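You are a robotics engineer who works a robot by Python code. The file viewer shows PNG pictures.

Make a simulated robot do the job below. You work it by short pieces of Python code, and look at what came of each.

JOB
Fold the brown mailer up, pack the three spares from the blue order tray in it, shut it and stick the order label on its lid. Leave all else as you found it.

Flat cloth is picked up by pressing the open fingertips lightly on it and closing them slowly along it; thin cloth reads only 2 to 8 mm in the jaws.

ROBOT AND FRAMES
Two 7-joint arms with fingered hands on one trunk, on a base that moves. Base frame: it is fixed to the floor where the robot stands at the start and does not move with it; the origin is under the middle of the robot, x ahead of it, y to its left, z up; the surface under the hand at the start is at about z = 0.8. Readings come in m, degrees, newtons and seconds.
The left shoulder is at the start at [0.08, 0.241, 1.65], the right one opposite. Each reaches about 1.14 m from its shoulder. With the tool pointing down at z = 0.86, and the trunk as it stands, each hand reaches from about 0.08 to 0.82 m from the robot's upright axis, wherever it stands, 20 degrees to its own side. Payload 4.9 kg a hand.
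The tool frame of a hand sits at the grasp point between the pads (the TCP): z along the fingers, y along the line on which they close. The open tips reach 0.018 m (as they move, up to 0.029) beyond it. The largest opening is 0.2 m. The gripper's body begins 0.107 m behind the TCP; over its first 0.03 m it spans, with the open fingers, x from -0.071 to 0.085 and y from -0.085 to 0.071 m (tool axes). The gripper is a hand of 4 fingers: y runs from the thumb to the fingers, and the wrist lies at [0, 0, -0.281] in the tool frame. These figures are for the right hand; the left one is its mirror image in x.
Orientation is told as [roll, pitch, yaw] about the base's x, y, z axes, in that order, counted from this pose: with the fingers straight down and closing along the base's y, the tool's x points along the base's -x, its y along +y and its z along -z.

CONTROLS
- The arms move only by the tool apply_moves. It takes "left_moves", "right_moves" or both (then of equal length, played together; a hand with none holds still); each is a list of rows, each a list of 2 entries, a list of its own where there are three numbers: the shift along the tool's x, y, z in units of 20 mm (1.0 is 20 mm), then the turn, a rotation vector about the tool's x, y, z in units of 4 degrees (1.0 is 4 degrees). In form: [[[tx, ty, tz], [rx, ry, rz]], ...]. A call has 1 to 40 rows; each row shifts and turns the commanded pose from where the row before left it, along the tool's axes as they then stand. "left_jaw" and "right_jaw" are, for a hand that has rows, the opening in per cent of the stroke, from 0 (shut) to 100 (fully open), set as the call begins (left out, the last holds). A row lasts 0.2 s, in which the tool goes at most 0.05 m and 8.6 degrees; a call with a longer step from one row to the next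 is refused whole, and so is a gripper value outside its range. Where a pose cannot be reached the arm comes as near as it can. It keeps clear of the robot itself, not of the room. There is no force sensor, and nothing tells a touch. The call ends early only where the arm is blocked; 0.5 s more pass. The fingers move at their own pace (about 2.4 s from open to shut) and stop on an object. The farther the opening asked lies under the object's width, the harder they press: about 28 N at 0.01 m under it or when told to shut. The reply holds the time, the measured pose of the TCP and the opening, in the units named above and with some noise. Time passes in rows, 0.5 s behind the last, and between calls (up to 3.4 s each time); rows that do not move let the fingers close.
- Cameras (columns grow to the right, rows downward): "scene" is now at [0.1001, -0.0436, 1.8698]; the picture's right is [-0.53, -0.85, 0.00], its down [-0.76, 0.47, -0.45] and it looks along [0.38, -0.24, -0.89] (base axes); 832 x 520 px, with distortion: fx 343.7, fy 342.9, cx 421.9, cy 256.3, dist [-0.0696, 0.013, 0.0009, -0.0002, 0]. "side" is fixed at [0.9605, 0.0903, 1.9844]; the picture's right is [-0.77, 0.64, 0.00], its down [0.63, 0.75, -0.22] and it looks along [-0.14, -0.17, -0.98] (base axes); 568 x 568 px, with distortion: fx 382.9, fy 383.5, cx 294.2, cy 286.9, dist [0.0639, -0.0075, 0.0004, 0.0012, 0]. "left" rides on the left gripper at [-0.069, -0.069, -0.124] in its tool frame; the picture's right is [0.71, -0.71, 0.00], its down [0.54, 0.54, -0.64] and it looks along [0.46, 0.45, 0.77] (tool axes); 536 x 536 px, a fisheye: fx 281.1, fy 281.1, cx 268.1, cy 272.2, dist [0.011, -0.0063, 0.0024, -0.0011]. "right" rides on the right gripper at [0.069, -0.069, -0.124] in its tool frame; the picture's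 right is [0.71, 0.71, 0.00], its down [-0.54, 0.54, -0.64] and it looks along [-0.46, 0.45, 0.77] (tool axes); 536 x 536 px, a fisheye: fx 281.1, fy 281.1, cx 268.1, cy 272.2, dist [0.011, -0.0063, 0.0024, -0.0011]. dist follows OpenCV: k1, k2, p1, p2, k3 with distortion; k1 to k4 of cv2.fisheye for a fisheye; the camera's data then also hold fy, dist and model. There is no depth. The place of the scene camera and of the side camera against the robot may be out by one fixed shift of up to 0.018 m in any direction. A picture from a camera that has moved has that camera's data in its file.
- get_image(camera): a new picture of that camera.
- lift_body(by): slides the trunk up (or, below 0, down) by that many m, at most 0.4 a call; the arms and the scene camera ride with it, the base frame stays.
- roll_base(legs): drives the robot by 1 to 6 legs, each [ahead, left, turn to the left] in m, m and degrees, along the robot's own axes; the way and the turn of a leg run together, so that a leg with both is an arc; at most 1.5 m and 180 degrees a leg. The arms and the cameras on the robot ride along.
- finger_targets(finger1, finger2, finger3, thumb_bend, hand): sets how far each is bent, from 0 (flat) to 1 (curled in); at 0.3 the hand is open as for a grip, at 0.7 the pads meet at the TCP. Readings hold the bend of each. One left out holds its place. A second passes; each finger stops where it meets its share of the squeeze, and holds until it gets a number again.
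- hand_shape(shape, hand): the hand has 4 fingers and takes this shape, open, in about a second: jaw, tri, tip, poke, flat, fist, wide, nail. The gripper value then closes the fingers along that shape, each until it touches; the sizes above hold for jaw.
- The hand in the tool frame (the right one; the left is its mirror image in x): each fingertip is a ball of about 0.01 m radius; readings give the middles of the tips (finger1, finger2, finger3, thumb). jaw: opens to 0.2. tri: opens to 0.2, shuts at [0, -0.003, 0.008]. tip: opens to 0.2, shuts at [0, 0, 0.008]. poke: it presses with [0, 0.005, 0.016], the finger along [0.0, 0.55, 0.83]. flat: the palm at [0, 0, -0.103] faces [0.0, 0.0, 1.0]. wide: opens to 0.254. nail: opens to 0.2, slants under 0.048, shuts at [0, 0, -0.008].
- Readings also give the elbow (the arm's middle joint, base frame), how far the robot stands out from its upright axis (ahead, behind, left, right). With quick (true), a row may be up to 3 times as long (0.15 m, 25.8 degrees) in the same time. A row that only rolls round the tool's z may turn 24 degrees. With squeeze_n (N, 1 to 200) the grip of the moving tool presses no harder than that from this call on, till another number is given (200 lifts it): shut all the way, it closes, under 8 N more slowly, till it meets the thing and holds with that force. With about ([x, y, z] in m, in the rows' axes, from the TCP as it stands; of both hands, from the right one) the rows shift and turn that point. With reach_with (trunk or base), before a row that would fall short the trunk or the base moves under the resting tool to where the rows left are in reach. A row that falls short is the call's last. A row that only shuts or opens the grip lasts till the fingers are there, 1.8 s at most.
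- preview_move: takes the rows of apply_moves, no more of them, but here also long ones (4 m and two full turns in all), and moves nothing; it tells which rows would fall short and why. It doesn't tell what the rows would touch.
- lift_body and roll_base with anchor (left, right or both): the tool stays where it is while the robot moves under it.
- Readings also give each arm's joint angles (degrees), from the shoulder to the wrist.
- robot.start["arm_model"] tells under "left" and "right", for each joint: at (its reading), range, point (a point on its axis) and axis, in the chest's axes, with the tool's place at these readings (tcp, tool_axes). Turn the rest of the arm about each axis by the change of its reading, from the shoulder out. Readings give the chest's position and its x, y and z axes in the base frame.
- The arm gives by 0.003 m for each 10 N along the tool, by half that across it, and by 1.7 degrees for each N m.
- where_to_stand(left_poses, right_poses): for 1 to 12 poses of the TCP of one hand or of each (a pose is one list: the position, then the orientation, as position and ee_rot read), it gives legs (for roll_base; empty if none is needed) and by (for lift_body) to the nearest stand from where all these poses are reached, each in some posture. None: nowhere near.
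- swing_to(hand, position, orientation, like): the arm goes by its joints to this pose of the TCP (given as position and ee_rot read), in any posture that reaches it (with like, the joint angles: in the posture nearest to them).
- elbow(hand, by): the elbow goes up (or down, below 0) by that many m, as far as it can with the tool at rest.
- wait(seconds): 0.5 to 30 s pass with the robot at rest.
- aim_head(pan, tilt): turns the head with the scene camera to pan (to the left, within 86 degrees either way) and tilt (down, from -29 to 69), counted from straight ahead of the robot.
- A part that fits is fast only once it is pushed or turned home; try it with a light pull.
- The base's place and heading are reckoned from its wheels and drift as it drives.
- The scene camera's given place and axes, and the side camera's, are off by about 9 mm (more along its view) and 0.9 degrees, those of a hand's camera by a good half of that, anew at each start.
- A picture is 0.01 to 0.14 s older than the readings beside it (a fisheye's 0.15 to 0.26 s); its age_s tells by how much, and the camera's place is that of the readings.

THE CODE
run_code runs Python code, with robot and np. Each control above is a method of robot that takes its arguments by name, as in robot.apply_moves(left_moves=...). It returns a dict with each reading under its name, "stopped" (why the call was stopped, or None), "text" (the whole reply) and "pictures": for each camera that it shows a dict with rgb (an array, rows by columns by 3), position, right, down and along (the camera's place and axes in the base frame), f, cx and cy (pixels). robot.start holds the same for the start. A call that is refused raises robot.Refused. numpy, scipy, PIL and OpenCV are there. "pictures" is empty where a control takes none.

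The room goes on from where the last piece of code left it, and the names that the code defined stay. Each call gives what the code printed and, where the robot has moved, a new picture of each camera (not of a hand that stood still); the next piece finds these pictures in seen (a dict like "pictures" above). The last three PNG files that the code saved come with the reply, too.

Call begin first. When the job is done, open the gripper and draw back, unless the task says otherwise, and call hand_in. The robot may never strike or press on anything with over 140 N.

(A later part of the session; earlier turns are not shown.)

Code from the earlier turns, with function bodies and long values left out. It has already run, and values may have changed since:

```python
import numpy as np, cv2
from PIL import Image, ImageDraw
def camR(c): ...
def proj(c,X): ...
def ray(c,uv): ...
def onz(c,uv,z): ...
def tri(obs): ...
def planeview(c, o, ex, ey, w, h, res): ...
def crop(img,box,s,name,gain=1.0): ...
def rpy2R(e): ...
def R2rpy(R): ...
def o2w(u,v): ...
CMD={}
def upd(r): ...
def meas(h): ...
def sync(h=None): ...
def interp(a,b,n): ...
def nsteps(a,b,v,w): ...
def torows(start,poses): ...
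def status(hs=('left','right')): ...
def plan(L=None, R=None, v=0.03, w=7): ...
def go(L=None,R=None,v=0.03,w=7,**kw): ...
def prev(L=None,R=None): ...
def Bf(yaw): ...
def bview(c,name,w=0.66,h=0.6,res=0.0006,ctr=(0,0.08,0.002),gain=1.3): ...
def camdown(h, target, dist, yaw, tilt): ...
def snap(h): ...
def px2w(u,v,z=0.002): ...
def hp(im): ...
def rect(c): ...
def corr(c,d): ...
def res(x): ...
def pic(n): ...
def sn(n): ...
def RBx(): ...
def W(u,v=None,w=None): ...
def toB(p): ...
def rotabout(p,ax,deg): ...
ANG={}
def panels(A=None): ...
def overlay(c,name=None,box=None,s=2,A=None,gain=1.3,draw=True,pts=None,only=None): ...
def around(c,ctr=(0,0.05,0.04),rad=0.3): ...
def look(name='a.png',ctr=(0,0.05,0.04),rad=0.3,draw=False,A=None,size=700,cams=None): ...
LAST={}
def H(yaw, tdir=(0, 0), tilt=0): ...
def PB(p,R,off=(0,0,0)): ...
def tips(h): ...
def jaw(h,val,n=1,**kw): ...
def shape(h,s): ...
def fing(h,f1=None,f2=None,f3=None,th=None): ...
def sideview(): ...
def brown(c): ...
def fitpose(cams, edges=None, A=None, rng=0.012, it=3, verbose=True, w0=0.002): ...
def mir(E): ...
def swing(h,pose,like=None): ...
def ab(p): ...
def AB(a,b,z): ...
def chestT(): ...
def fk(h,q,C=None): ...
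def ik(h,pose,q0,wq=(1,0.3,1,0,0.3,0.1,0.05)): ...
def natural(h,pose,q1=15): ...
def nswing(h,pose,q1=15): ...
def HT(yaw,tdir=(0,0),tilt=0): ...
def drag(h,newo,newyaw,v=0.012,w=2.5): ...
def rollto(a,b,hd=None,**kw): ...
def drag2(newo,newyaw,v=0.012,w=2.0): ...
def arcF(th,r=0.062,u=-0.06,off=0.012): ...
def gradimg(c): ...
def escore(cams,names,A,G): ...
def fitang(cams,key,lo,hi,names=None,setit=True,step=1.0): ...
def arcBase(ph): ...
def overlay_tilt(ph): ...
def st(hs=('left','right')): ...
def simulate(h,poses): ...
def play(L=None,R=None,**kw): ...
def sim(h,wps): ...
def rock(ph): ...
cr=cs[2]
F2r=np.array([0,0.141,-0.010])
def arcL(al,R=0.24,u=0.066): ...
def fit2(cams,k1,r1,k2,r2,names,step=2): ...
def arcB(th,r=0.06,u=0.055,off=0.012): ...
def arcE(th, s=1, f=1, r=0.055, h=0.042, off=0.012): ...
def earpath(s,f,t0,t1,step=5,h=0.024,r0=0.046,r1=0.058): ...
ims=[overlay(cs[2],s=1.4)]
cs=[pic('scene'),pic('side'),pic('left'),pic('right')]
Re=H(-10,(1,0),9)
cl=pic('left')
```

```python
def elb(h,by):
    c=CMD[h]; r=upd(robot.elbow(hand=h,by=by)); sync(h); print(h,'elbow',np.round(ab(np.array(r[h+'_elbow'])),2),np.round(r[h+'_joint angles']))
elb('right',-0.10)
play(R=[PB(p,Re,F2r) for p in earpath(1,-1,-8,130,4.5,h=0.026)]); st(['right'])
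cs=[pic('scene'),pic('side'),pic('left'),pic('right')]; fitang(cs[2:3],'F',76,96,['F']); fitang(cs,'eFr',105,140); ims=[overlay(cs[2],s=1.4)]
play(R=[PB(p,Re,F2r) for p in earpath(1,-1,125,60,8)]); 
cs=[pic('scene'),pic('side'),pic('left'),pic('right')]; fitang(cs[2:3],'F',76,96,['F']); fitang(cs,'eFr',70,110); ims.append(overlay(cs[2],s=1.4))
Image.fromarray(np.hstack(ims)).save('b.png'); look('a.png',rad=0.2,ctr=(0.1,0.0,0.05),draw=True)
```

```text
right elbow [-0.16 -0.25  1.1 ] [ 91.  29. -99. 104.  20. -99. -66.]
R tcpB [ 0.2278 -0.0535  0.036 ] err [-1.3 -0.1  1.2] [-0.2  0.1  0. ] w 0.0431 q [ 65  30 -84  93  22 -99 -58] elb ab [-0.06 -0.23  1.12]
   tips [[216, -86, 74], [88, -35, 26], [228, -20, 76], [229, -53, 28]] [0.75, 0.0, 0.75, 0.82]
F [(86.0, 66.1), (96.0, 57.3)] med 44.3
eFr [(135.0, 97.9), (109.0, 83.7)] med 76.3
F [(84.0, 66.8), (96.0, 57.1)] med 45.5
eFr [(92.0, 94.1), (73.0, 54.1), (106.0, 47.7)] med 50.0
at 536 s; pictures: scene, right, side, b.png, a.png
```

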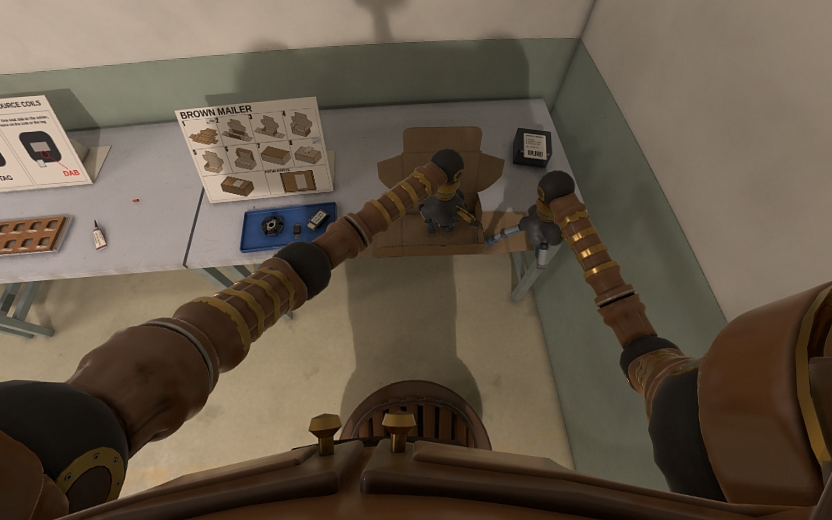

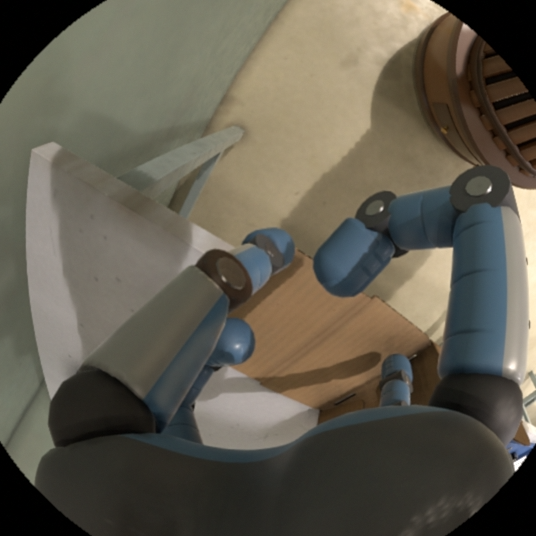

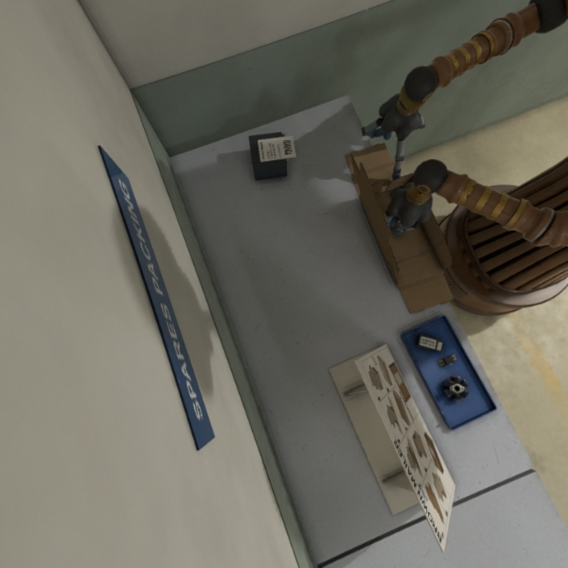

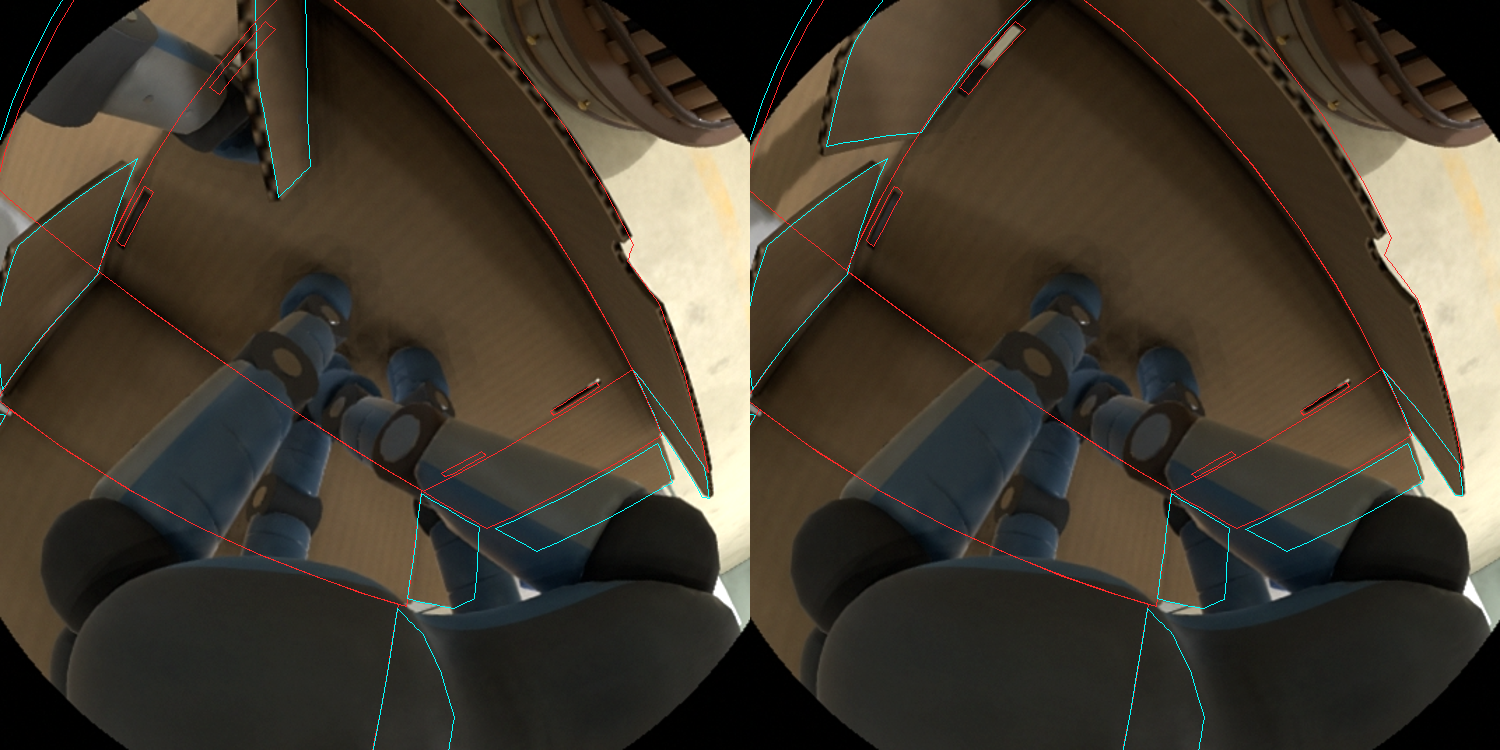

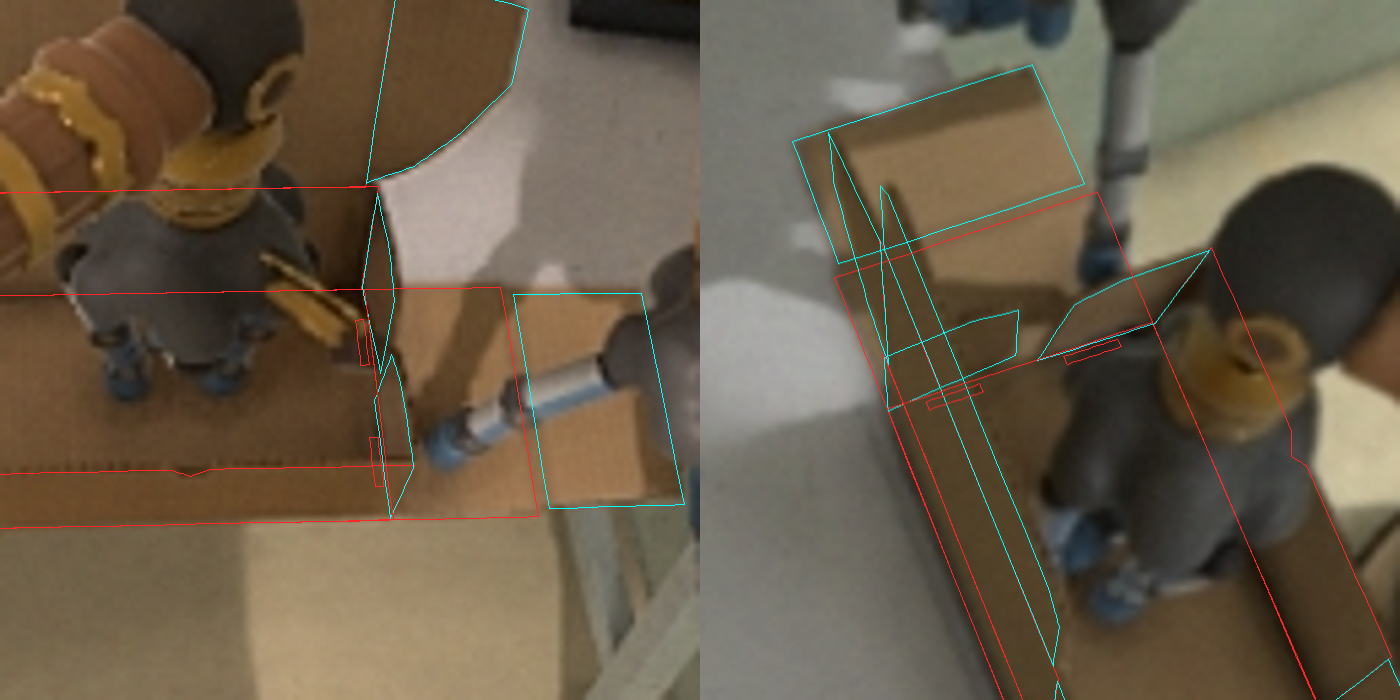

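```python
ANG.update(F=85,eFr=92,eBr=87)
Rs=H(-80,(-0.17,0.98),43)
wp=[PB((0.19,-0.11,0.05),H(-20),F2r),PB((0.185,-0.14,0.04),H(-55,(-0.5,0.8),20),F2r),PB((0.185,-0.13,0.0),Rs,F2r),PB((0.185,-0.11,-0.025),Rs,F2r),PB((0.185,-0.057,-0.022),Rs,F2r)]
sim('right',wp)
go(R=wp[:4],v=0.025); st(['right']); go(R=wp[4],v=0.012); st(['right'])
cr=pic('right'); overlay(cr,'b.png',s=1.5)
```

```text
[ 82  28 -89  98  22 -99 -65] elb [-0.13 -0.24  1.1 ] wr [ 0.28 -0.2   1.12] 0.0
[ 107   23 -106  107   25  -97  -63] elb [-0.21 -0.2   1.08] wr [ 0.21 -0.21  1.11] 0.0442
[ 107   49 -131  112   40  -63  -21] elb [-0.27 -0.35  1.18] wr [ 0.1  -0.2   1.06] 0.0408
[ 107   52 -147  108   17  -34   17] elb [-0.28 -0.36  1.19] wr [ 0.02 -0.16  0.98] 0.0465
[ 107   42 -147   93  -24  -22   61] elb [-0.26 -0.3   1.14] wr [ 0.03 -0.14  0.89] 0.062
[ 104   41 -145   90  -20  -24   63] elb [-0.24 -0.3   1.14] wr [ 0.04 -0.15  0.88] 0.0
Traceback (most recent call last):
  File "code69", line 6, in <module>
    go(R=wp[:4],v=0.025); st(['right']); go(R=wp[4],v=0.012); st(['right'])
    ~~^^^^^^^^^^^^^^^^^^
RuntimeError: right elbow/wrist would come near the wall: -0.364 -0.247
at 536 s; pictures: none, as the robot has not moved
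```

```python
go(R=PB((0.19,-0.10,0.06),H(-20),F2r),v=0.02)
elb('right',-0.10)
wp=[PB((0.185,-0.13,0.04),H(-55,(-0.5,0.8),20),F2r),PB((0.185,-0.12,0.0),Rs,F2r),PB((0.185,-0.11,-0.025),Rs,F2r),PB((0.185,-0.057,-0.022),Rs,F2r)]
sim('right',wp)
for q0 in ([20,10,-10,100,0,-50,30],[-10,-10,20,100,0,-50,30]):
    q,e=ik('right',wp[1],q0); print(np.round(q),e,ab(fk('right',q)[2][3]))
```

```text
right elbow [-0.15 -0.1   1.05] [  86.    7.  -67.  104.    6. -106.  -86.]
[  92   -2  -65  106    2 -104  -89] elb [-0.16 -0.04  1.05] wr [ 0.2  -0.25  1.12] 0.0
[ 97 -18 -53 110  -2 -98 -94] elb [-0.14  0.07  1.06] wr [ 0.13 -0.24  1.09] 0.0
[100 -29 -41 112   1 -91 -96] elb [-0.13  0.14  1.09] wr [ 0.06 -0.22  1.05] 0.0
[103 -36 -33 107  13 -78 -99] elb [-0.11  0.18  1.11] wr [ 0.02 -0.19  0.98] 0.0
[ 106  -39  -26   98   29  -68 -106] elb [-0.1   0.2   1.13] wr [-0.02 -0.14  0.9 ] 0.0
[ 107  -36  -31   92   29  -62 -104] elb [-0.1   0.18  1.11] wr [ 0.02 -0.15  0.88] 0.002
[ 107  -35  -35   90   28  -60 -101] elb [-0.1   0.17  1.11] wr [ 0.05 -0.15  0.88] 0.0036
[ 25. -27.   2.  98.  39. -40. -59.] 0.00477237604857068 [-0.34284562  0.03850766  1.08002952]
[-12. -30.  17.  98.  31. -28. -31.] 0.0026421066483958 [-0.38026751 -0.08217627  1.09082642]
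at 539 s; pictures: scene, right, side
```

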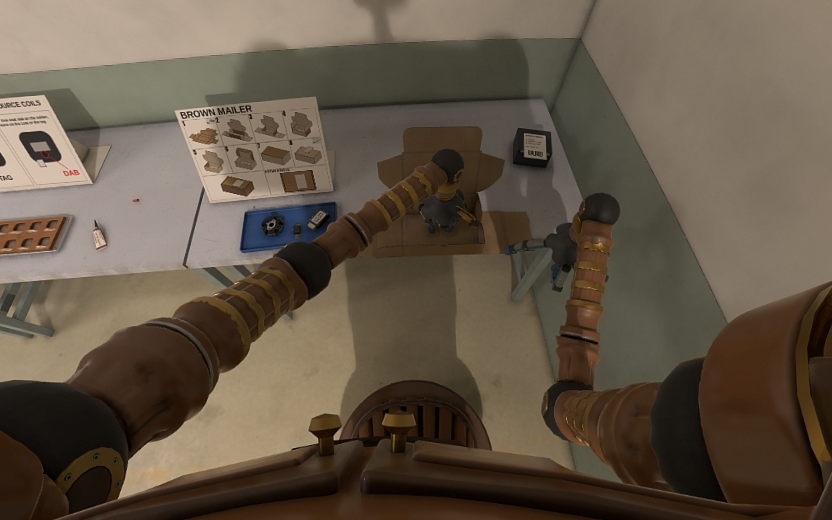

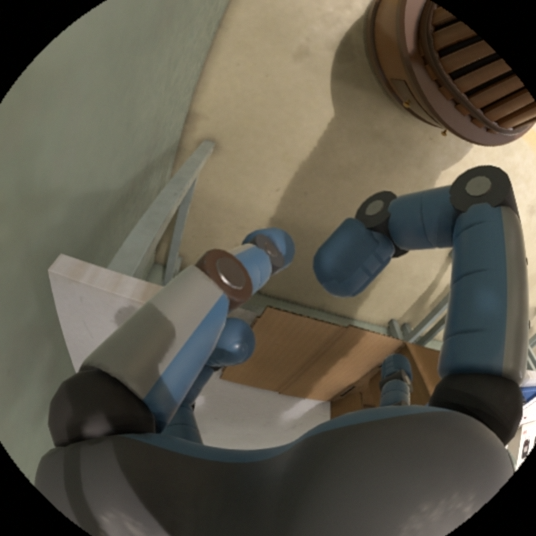

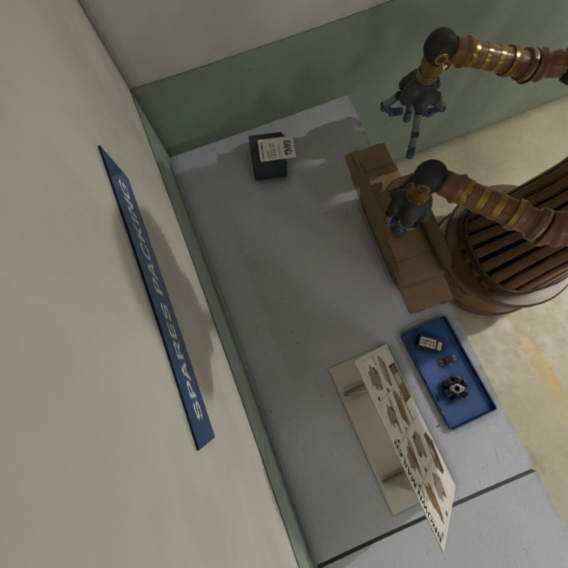

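```python
t=PB((0.22,-0.13,0.07),H(-30,(-0.5,0.8),8),F2r); go(R=t,v=0.02)
q,e=ik('right',t,[25,0,-5,104,0,-100,-70]); print(np.round(q),e,ab(fk('right',q)[2][3]))
swing('right',t,like=q); st(['right'])
sim('right',wp)
```

```text
[  32.   -4.    2.  110.    8. -102.  -90.] 0.001745126828989762 [-0.184278   -0.04418724  1.04826163]
R tcpB [ 0.3408 -0.1992  0.0425] err [ 0.1 -0.9 -0.3] [-0.1 -0.1  0.2] w 0.0431 q [  35   -4   -2  110    7 -102  -91] elb ab [-0.19 -0.04  1.05]
   tips [[327, -233, 79], [221, -132, 69], [361, -175, 84], [340, -198, 34]] [0.75, 0.0, 0.75, 0.82]
[ 36  -9  -2 111  11 -98 -83] elb [-0.21 -0.02  1.05] wr [ 0.12 -0.27  1.1 ] 0.0
[ 39 -18  -3 112  17 -86 -69] elb [-0.26  0.03  1.06] wr [ 0.06 -0.23  1.05] 0.0
[ 42 -24  -5 107  26 -67 -67] elb [-0.29  0.07  1.07] wr [ 0.02 -0.19  0.98] 0.0
[ 45 -28  -7  98  40 -46 -70] elb [-0.31  0.09  1.08] wr [-0.02 -0.14  0.9 ] 0.0
[ 46 -23 -11  91  39 -43 -69] elb [-0.28  0.07  1.07] wr [ 0.02 -0.15  0.88] 0.0
[ 46 -21 -13  90  36 -42 -65] elb [-0.27  0.06  1.06] wr [ 0.04 -0.15  0.88] 0.0
at 544 s; pictures: scene, right, side
```

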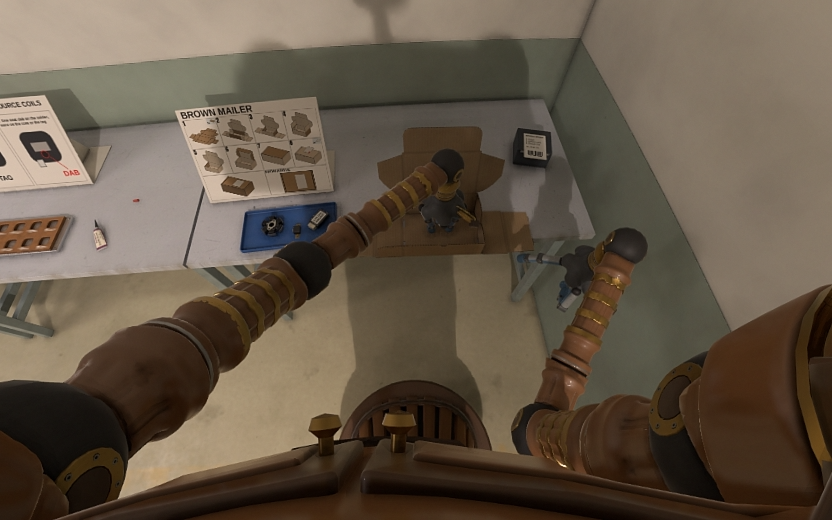

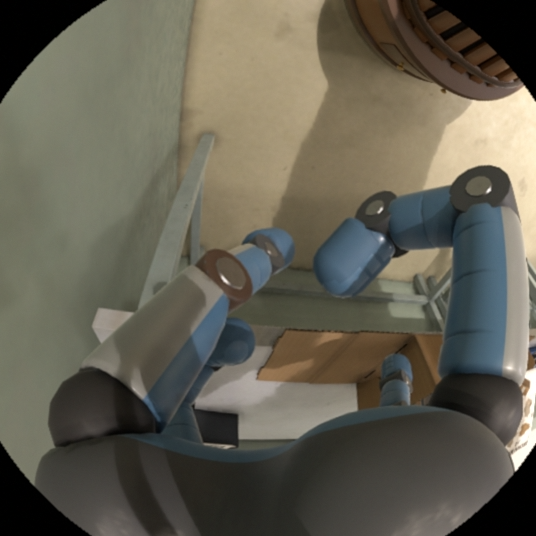

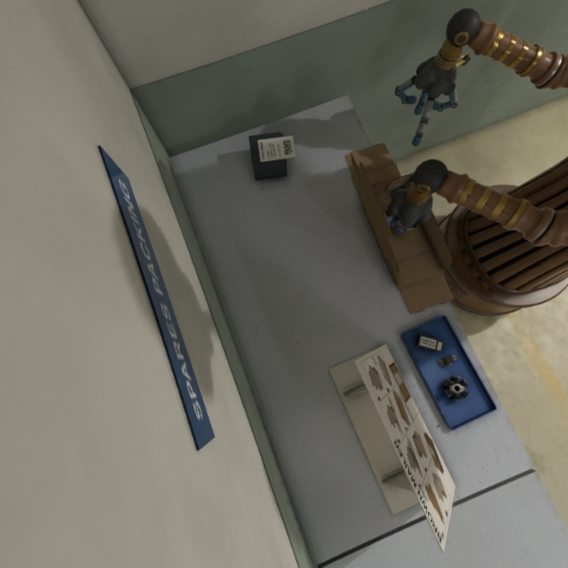

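```python
Rs=H(-62,(-0.47,0.88),38)
wp=[PB((0.195,-0.125,0.03),H(-50,(-0.6,0.8),25),F2r),PB((0.19,-0.11,-0.025),Rs,F2r),PB((0.178,-0.057,-0.024),Rs,F2r)]
sim('right',wp); prev(R=wp)
go(R=wp[:2],v=0.025); go(R=wp[2],v=0.012); st(['right'])
def arcS(ph,s=1,r=0.058,off=0.012,v0=-0.057,v1=-0.025):
    t=np.radians(ph); return np.array([s*(0.1205+r*np.cos(t)+off*np.sin(t)),v0+(v1-v0)*np.clip((ph-30)/35,0,1),0.001+r*np.sin(t)-off*np.cos(t)])
play(R=[PB(arcS(p),Rs,F2r) for p in range(-8,50,4)]); st()
cs=[pic('scene'),pic('side'),pic('left'),pic('right')]; fitang(cs,'Sr',25,70,['Sr','Ir'])
look('a.png',rad=0.2,ctr=(0.1,0.0,0.05),draw=True); Image.fromarray(np.hstack([overlay(cs[2],s=1.4),overlay(cs[3],s=1.4)])).save('b.png')
```

```text
[ 37  -8  -1 109  13 -97 -86] elb [-0.21 -0.02  1.05] wr [ 0.12 -0.28  1.09] 0.0
[ 38 -11  -1 108  18 -91 -82] elb [-0.23 -0.01  1.05] wr [ 0.09 -0.27  1.06] 0.0
[ 40 -15  -1 105  24 -84 -79] elb [-0.25  0.01  1.05] wr [ 0.06 -0.26  1.02] 0.0
[ 41 -16  -1 101  28 -77 -79] elb [-0.25  0.02  1.06] wr [ 0.05 -0.25  0.98] 0.0
[ 42 -17  -2  97  33 -71 -80] elb [-0.26  0.03  1.06] wr [ 0.04 -0.24  0.94] 0.0
[ 43 -17  -2  91  39 -64 -82] elb [-0.26  0.03  1.06] wr [ 0.02 -0.23  0.9 ] 0.0
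[ 43 -15  -5  90  38 -62 -80] elb [-0.24  0.02  1.05] wr [ 0.05 -0.23  0.9 ] 0.0
[ 42 -13  -7  88  37 -61 -77] elb [-0.23  0.01  1.05] wr [ 0.08 -0.22  0.9 ] 0.0
[ 42 -13  -7  88  37 -61 -77] elb [-0.23  0.01  1.05] wr [ 0.08 -0.22  0.9 ] 0.0
every row is in reach
right fingertips at the last pose, as now bent (base frame): [[0.151, -0.188, 0.712], [0.282, -0.207, 0.775], [0.159, -0.256, 0.712], [0.183, -0.219, 0.675]]
R tcpB [ 0.2273 -0.148  -0.1171] err [0.1 1.7 1.6] [-0.4  0.2 -0.1] w 0.0431 q [ 38 -13  -4  88  37 -60 -75] elb ab [-0.23  0.    1.05]
   tips [[209, -185, -86], [179, -55, -23], [269, -153, -86], [225, -144, -124]] [0.75, 0.0, 0.75, 0.82]
L tcpB [-0.      0.0035  0.0322] err [-0.   1.5  7.2] [ 1.1 -0.2  0.2] w 0.0 q [ -5  39 -53  61  30 -87  48] elb ab [0.12 0.37 1.17]
   tips [[24, 9, 15], [-2, 37, 13], [-24, 7, 14], [0, 28, 40]] [0.59, 0.57, 0.59, 0.77]
R tcpB [ 0.2191 -0.1341 -0.0583] err [ 1.7 -0.9  0.3] [ 0.1  0.5 -0.3] w 0.0431 q [ 36 -14  -5  97  34 -65 -68] elb ab [-0.24  0.01  1.05]
   tips [[201, -171, -27], [169, -45, 31], [261, -140, -28], [217, -130, -65]] [0.75, 0.13, 0.75, 0.82]
Sr [(43.0, 283.2), (25.0, 147.5), (68.0, 137.3)] med 148.5
at 553 s; pictures: scene, right, side, a.png, b.png
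```

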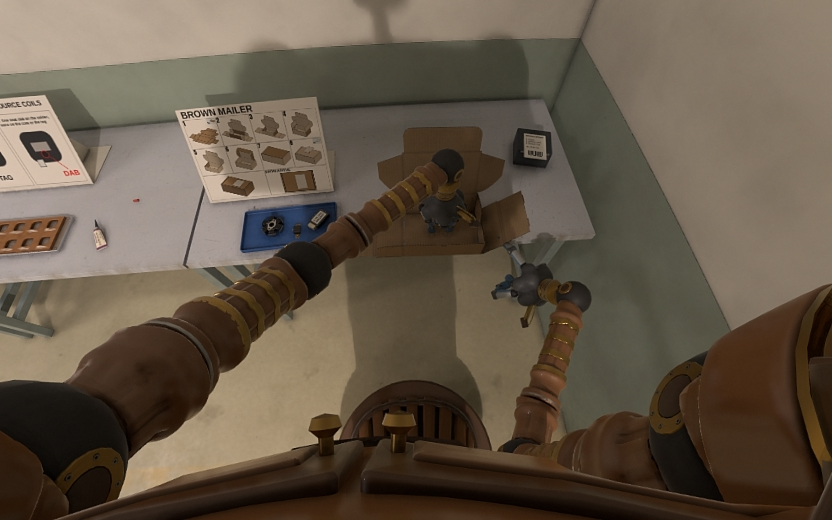

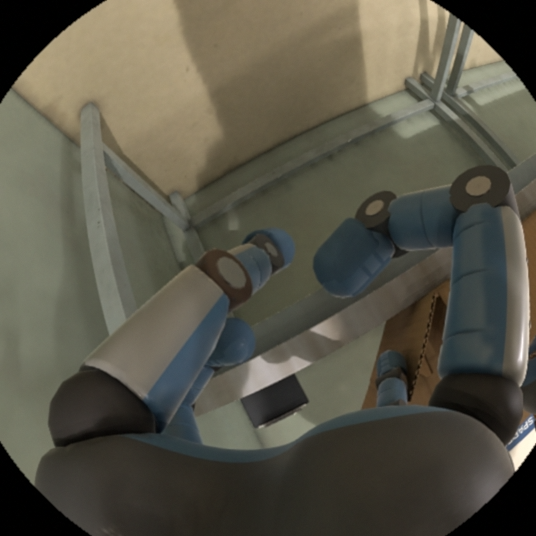

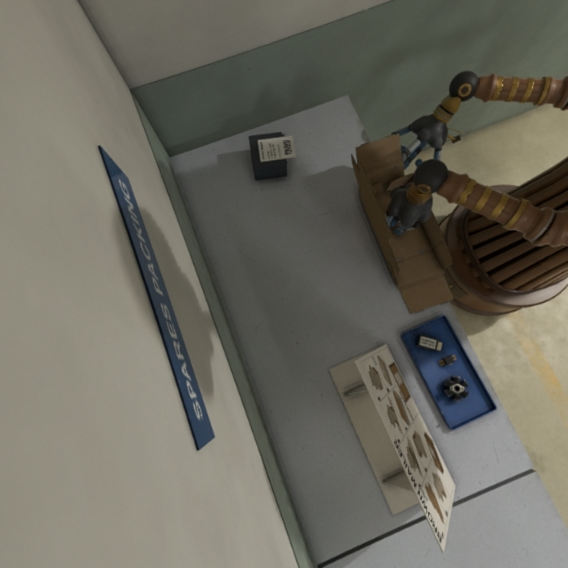

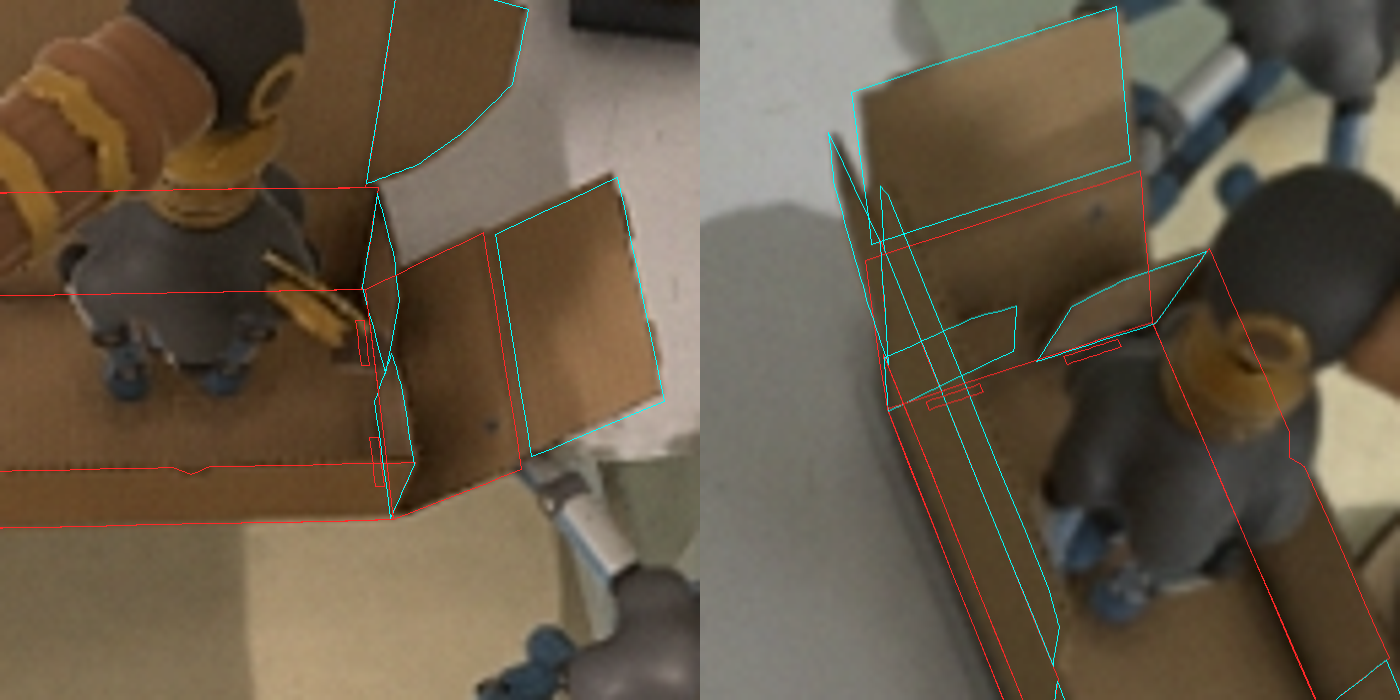

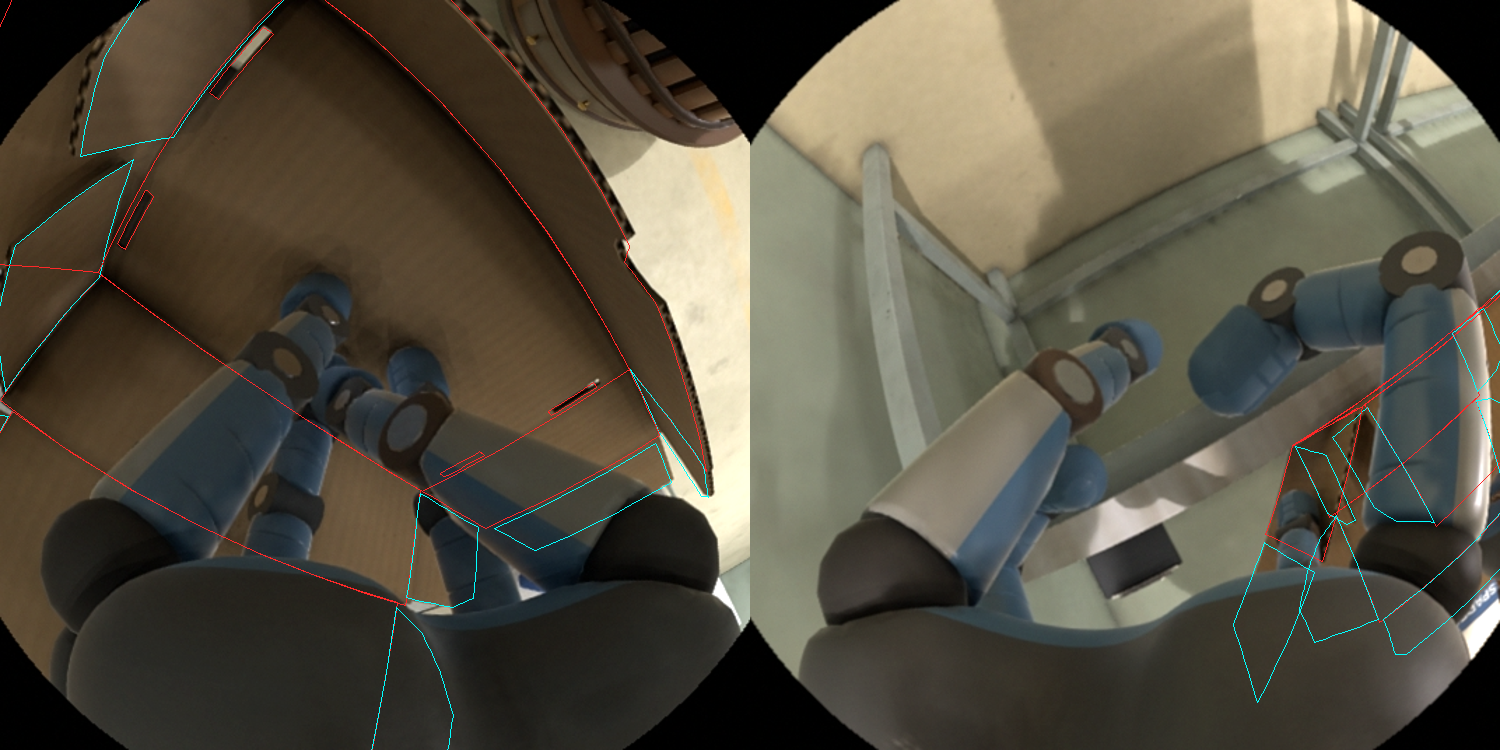

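```python
st()
print(ANG)
import inspect
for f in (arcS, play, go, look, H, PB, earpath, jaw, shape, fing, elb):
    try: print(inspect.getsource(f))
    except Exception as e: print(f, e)
```

```text
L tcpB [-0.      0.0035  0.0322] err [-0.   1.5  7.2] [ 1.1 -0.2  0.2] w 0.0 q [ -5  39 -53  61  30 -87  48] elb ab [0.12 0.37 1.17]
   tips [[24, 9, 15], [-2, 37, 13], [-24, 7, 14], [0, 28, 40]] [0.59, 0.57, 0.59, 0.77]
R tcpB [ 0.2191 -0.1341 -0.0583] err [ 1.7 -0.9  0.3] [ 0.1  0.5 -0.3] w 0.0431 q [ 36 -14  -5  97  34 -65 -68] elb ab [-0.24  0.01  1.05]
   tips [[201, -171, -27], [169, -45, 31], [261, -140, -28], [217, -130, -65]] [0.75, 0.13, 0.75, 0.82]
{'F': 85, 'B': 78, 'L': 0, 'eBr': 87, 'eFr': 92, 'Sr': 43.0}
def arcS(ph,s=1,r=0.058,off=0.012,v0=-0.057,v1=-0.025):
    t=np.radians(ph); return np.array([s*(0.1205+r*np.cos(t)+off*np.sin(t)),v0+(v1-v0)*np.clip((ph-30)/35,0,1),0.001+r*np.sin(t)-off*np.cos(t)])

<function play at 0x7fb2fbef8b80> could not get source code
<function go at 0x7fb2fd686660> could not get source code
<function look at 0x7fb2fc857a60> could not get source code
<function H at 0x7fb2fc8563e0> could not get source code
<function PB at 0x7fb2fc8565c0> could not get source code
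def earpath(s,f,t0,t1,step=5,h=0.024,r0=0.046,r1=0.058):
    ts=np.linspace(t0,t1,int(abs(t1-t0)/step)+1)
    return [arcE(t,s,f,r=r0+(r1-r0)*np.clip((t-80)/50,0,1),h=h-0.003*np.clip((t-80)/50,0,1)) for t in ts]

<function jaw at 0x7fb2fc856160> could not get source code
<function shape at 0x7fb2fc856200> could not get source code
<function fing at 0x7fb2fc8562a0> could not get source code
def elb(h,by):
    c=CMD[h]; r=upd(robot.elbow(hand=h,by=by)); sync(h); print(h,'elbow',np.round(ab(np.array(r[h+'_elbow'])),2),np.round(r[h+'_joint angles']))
at 553 s; pictures: none, as the robot has not moved
```

```python
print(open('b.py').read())
look('a.png',ctr=(0.05,0.03,0.04),rad=0.3,draw=True)
Image.fromarray(pic('right')['rgb']).save('b.png'); Image.fromarray(pic('left')['rgb']).save('c.png')
```

```text
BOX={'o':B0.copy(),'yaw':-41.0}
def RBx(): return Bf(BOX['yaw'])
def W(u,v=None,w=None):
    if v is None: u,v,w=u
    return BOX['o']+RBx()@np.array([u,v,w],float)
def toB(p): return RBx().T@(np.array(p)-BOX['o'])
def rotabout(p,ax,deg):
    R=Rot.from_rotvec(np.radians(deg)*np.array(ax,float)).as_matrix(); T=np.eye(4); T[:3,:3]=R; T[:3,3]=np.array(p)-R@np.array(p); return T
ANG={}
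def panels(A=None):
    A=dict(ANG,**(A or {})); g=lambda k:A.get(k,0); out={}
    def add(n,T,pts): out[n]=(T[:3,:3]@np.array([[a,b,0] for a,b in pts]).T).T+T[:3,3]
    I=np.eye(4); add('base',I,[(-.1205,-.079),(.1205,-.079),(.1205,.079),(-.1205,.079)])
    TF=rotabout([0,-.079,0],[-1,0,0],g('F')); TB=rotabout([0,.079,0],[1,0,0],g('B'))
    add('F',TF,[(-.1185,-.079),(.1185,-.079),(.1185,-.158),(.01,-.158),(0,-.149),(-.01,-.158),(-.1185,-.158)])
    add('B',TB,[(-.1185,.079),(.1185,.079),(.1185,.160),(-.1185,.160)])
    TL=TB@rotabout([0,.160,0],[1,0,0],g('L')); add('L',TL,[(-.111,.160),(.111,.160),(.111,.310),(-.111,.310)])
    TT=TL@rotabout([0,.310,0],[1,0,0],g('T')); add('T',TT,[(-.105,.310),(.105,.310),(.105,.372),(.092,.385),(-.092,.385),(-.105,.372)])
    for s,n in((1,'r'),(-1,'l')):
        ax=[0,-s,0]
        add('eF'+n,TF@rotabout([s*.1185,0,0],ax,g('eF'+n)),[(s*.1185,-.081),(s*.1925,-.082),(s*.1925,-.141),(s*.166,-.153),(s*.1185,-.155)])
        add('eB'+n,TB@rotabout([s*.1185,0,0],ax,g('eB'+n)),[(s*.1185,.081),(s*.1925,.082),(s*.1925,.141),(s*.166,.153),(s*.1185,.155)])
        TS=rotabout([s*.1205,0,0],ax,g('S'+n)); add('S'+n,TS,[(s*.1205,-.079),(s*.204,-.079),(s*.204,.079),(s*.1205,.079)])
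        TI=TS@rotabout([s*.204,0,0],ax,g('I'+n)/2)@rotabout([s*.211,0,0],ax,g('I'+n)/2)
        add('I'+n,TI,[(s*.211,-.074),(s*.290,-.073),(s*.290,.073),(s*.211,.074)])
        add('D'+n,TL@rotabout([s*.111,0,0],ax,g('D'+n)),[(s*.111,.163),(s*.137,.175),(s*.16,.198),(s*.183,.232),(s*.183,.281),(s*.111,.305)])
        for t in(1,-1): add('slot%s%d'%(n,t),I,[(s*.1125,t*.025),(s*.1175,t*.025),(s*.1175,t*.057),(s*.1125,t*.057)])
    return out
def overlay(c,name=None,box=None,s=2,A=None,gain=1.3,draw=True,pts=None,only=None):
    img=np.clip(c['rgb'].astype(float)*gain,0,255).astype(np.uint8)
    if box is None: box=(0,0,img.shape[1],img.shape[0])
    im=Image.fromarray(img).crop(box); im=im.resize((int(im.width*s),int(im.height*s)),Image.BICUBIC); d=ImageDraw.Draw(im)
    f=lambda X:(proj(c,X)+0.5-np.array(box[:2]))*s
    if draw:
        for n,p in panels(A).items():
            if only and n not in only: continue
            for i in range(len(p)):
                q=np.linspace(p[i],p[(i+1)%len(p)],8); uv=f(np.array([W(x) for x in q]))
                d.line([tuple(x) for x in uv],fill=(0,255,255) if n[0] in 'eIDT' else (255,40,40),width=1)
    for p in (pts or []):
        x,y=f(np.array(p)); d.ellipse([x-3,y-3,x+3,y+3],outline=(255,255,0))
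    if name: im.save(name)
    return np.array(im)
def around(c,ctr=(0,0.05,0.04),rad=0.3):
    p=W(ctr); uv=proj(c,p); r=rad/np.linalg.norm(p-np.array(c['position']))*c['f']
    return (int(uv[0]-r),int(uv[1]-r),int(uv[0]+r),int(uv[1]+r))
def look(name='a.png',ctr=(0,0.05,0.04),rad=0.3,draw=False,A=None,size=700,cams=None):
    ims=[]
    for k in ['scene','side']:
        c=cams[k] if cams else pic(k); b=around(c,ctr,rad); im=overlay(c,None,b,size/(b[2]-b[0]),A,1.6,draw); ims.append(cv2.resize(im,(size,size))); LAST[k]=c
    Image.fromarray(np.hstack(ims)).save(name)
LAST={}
at 553 s; pictures: a.png, b.png, c.png
```

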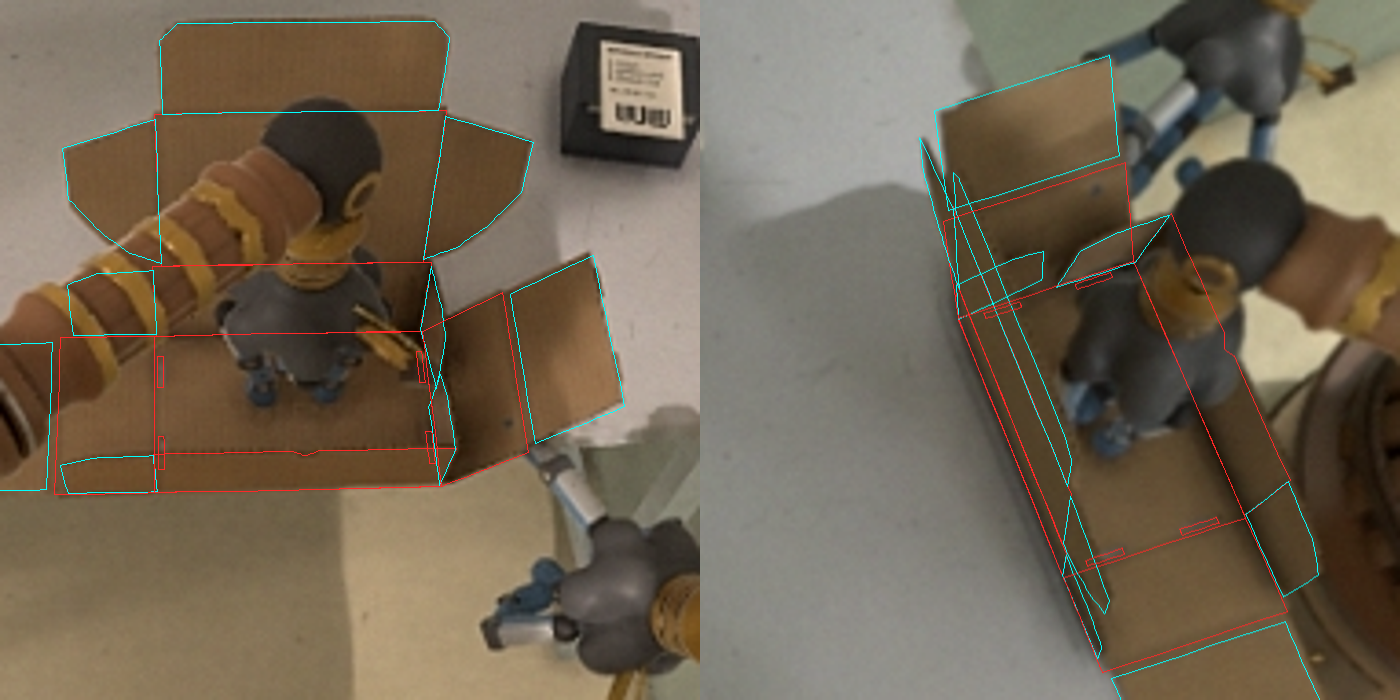

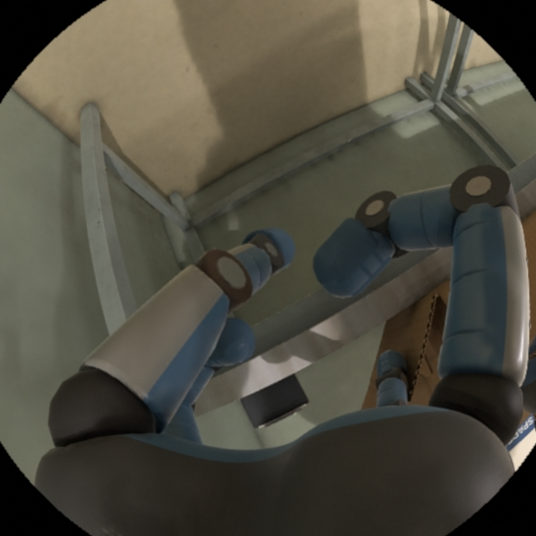

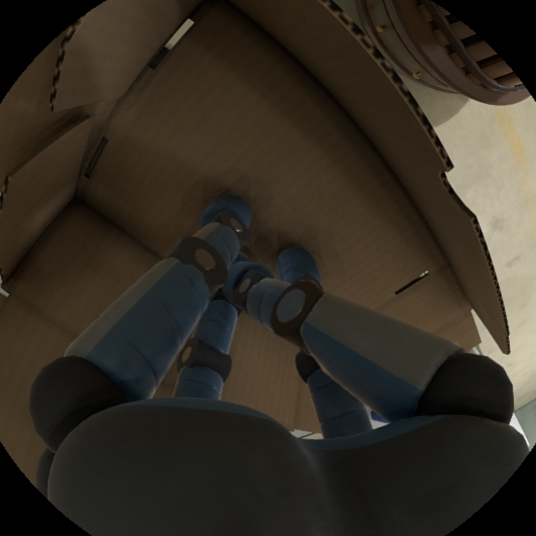

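```python
play(R=[PB(arcS(p),Rs,F2r) for p in range(52,81,4)])
st()
look('a.png',ctr=(0.08,0.0,0.05),rad=0.22,draw=False)
Image.fromarray(pic('left')['rgb']).save('c.png')
```

```text
L tcpB [-0.0002  0.0033  0.0322] err [-0.2  1.3  7.2] [ 1.  -0.1  0.2] w 0.0 q [ -5  39 -53  61  30 -87  48] elb ab [0.12 0.37 1.17]
   tips [[24, 9, 15], [-2, 36, 13], [-24, 6, 14], [0, 28, 41]] [0.59, 0.57, 0.59, 0.76]
R tcpB [ 0.1925 -0.1169 -0.0371] err [0.9 0.8 1.6] [ 0.   0.6 -0.4] w 0.0431 q [ 37 -14  -9 100  31 -66 -63] elb ab [-0.24  0.01  1.06]
   tips [[174, -154, -6], [143, -28, 55], [234, -123, -6], [190, -112, -44]] [0.75, 0.11, 0.75, 0.82]
at 556 s; pictures: scene, right, side, a.png, c.png
```

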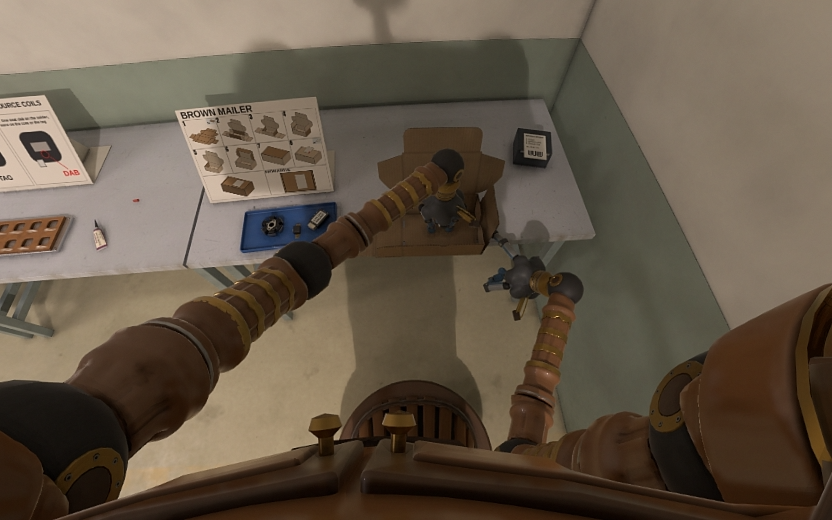

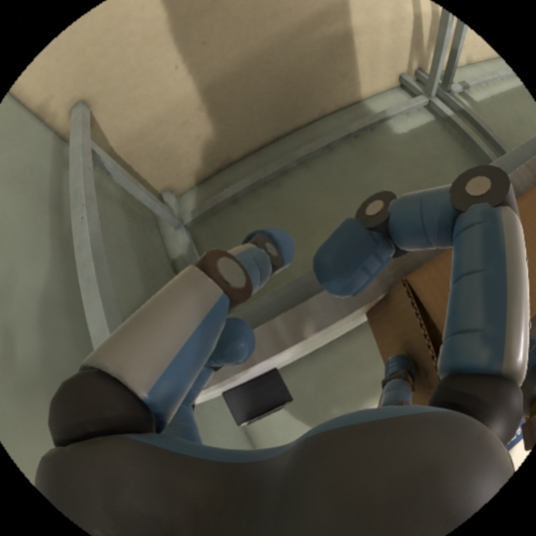

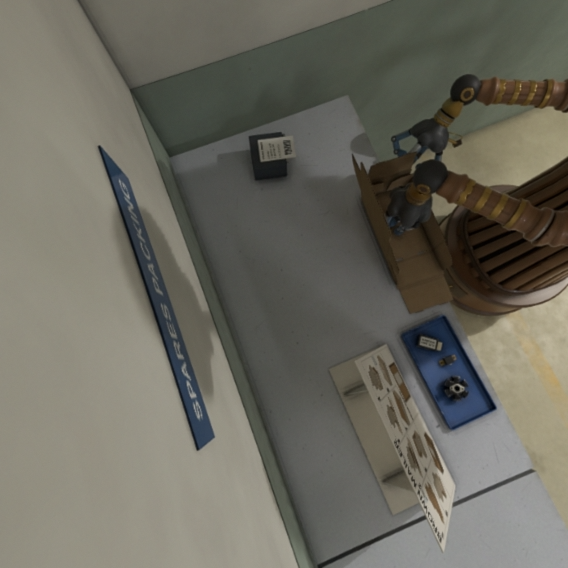

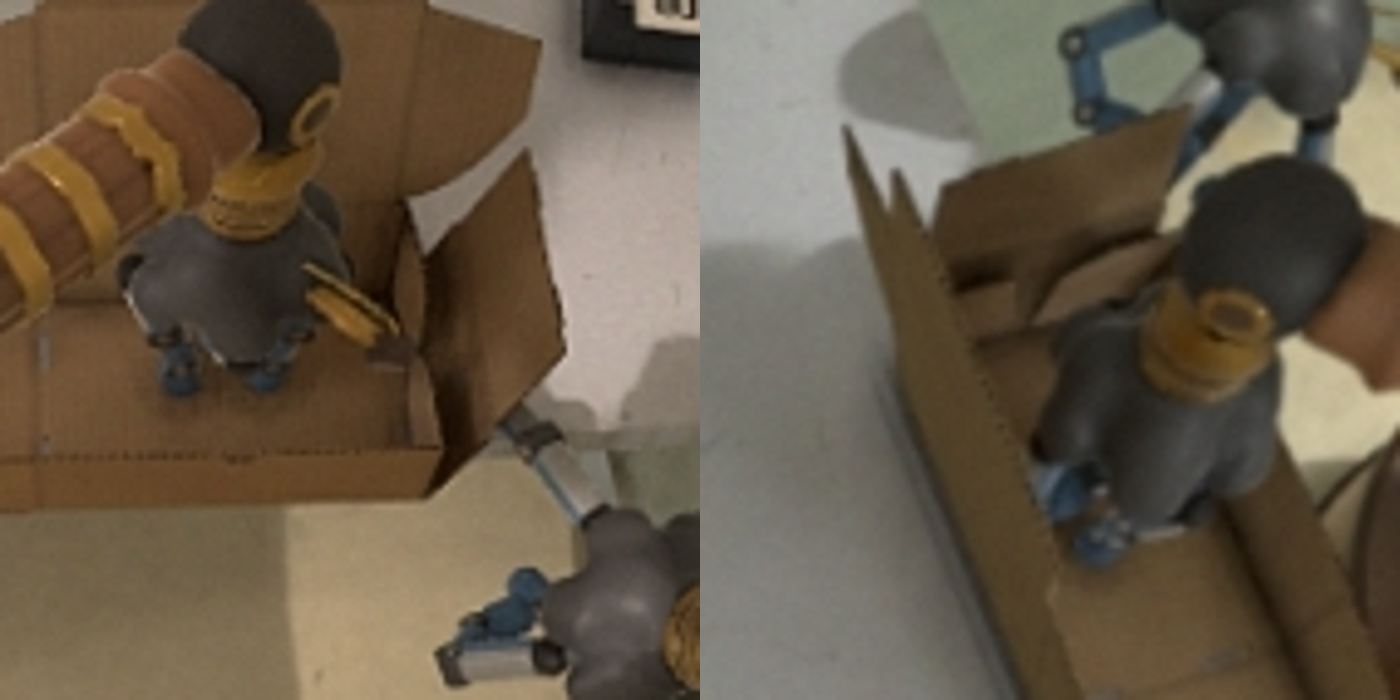

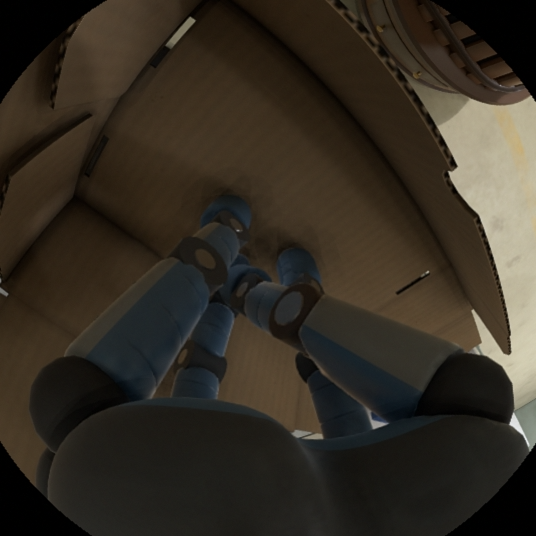

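```python
cams=[LAST['scene'],LAST['side']]
fitang(cams,'Sr',50,100,['Sr','Ir'])
play(R=[PB(arcS(p),Rs,F2r) for p in (84,88,92,95)])
st()
look('a.png',ctr=(0.08,0.0,0.05),rad=0.22,draw=False)
cl=pic('left'); cams=[LAST['scene'],LAST['side']]
fitang(cams,'Sr',60,110,['Sr','Ir'])
overlay(cl,'c.png',s=1.5,gain=2,only=['Sr','Ir','eFr','eBr','base','F'])
```

```text
Sr [(93.0, 231.0), (80.0, 185.4), (72.0, 183.3)] med 144.9
L tcpB [-0.0009  0.0047  0.0321] err [-0.9  2.7  7.1] [1.  0.  0.3] w 0.0 q [ -5  39 -53  61  30 -87  48] elb ab [0.12 0.37 1.17]
   tips [[23, 11, 15], [-3, 36, 14], [-25, 8, 14], [-1, 29, 41]] [0.59, 0.58, 0.59, 0.78]
R tcpB [ 0.1785 -0.117  -0.0347] err [1.9 0.7 0.2] [-0.3  0.7 -0.9] w 0.0431 q [ 37 -15 -10 101  30 -65 -60] elb ab [-0.25  0.02  1.06]
   tips [[160, -154, -3], [129, -25, 60], [220, -123, -4], [176, -112, -41]] [0.75, 0.03, 0.75, 0.82]
Sr [(91.0, 228.7), (77.0, 131.9), (64.0, 107.3)] med 105.6
at 557 s; pictures: scene, right, side, a.png, c.png
```

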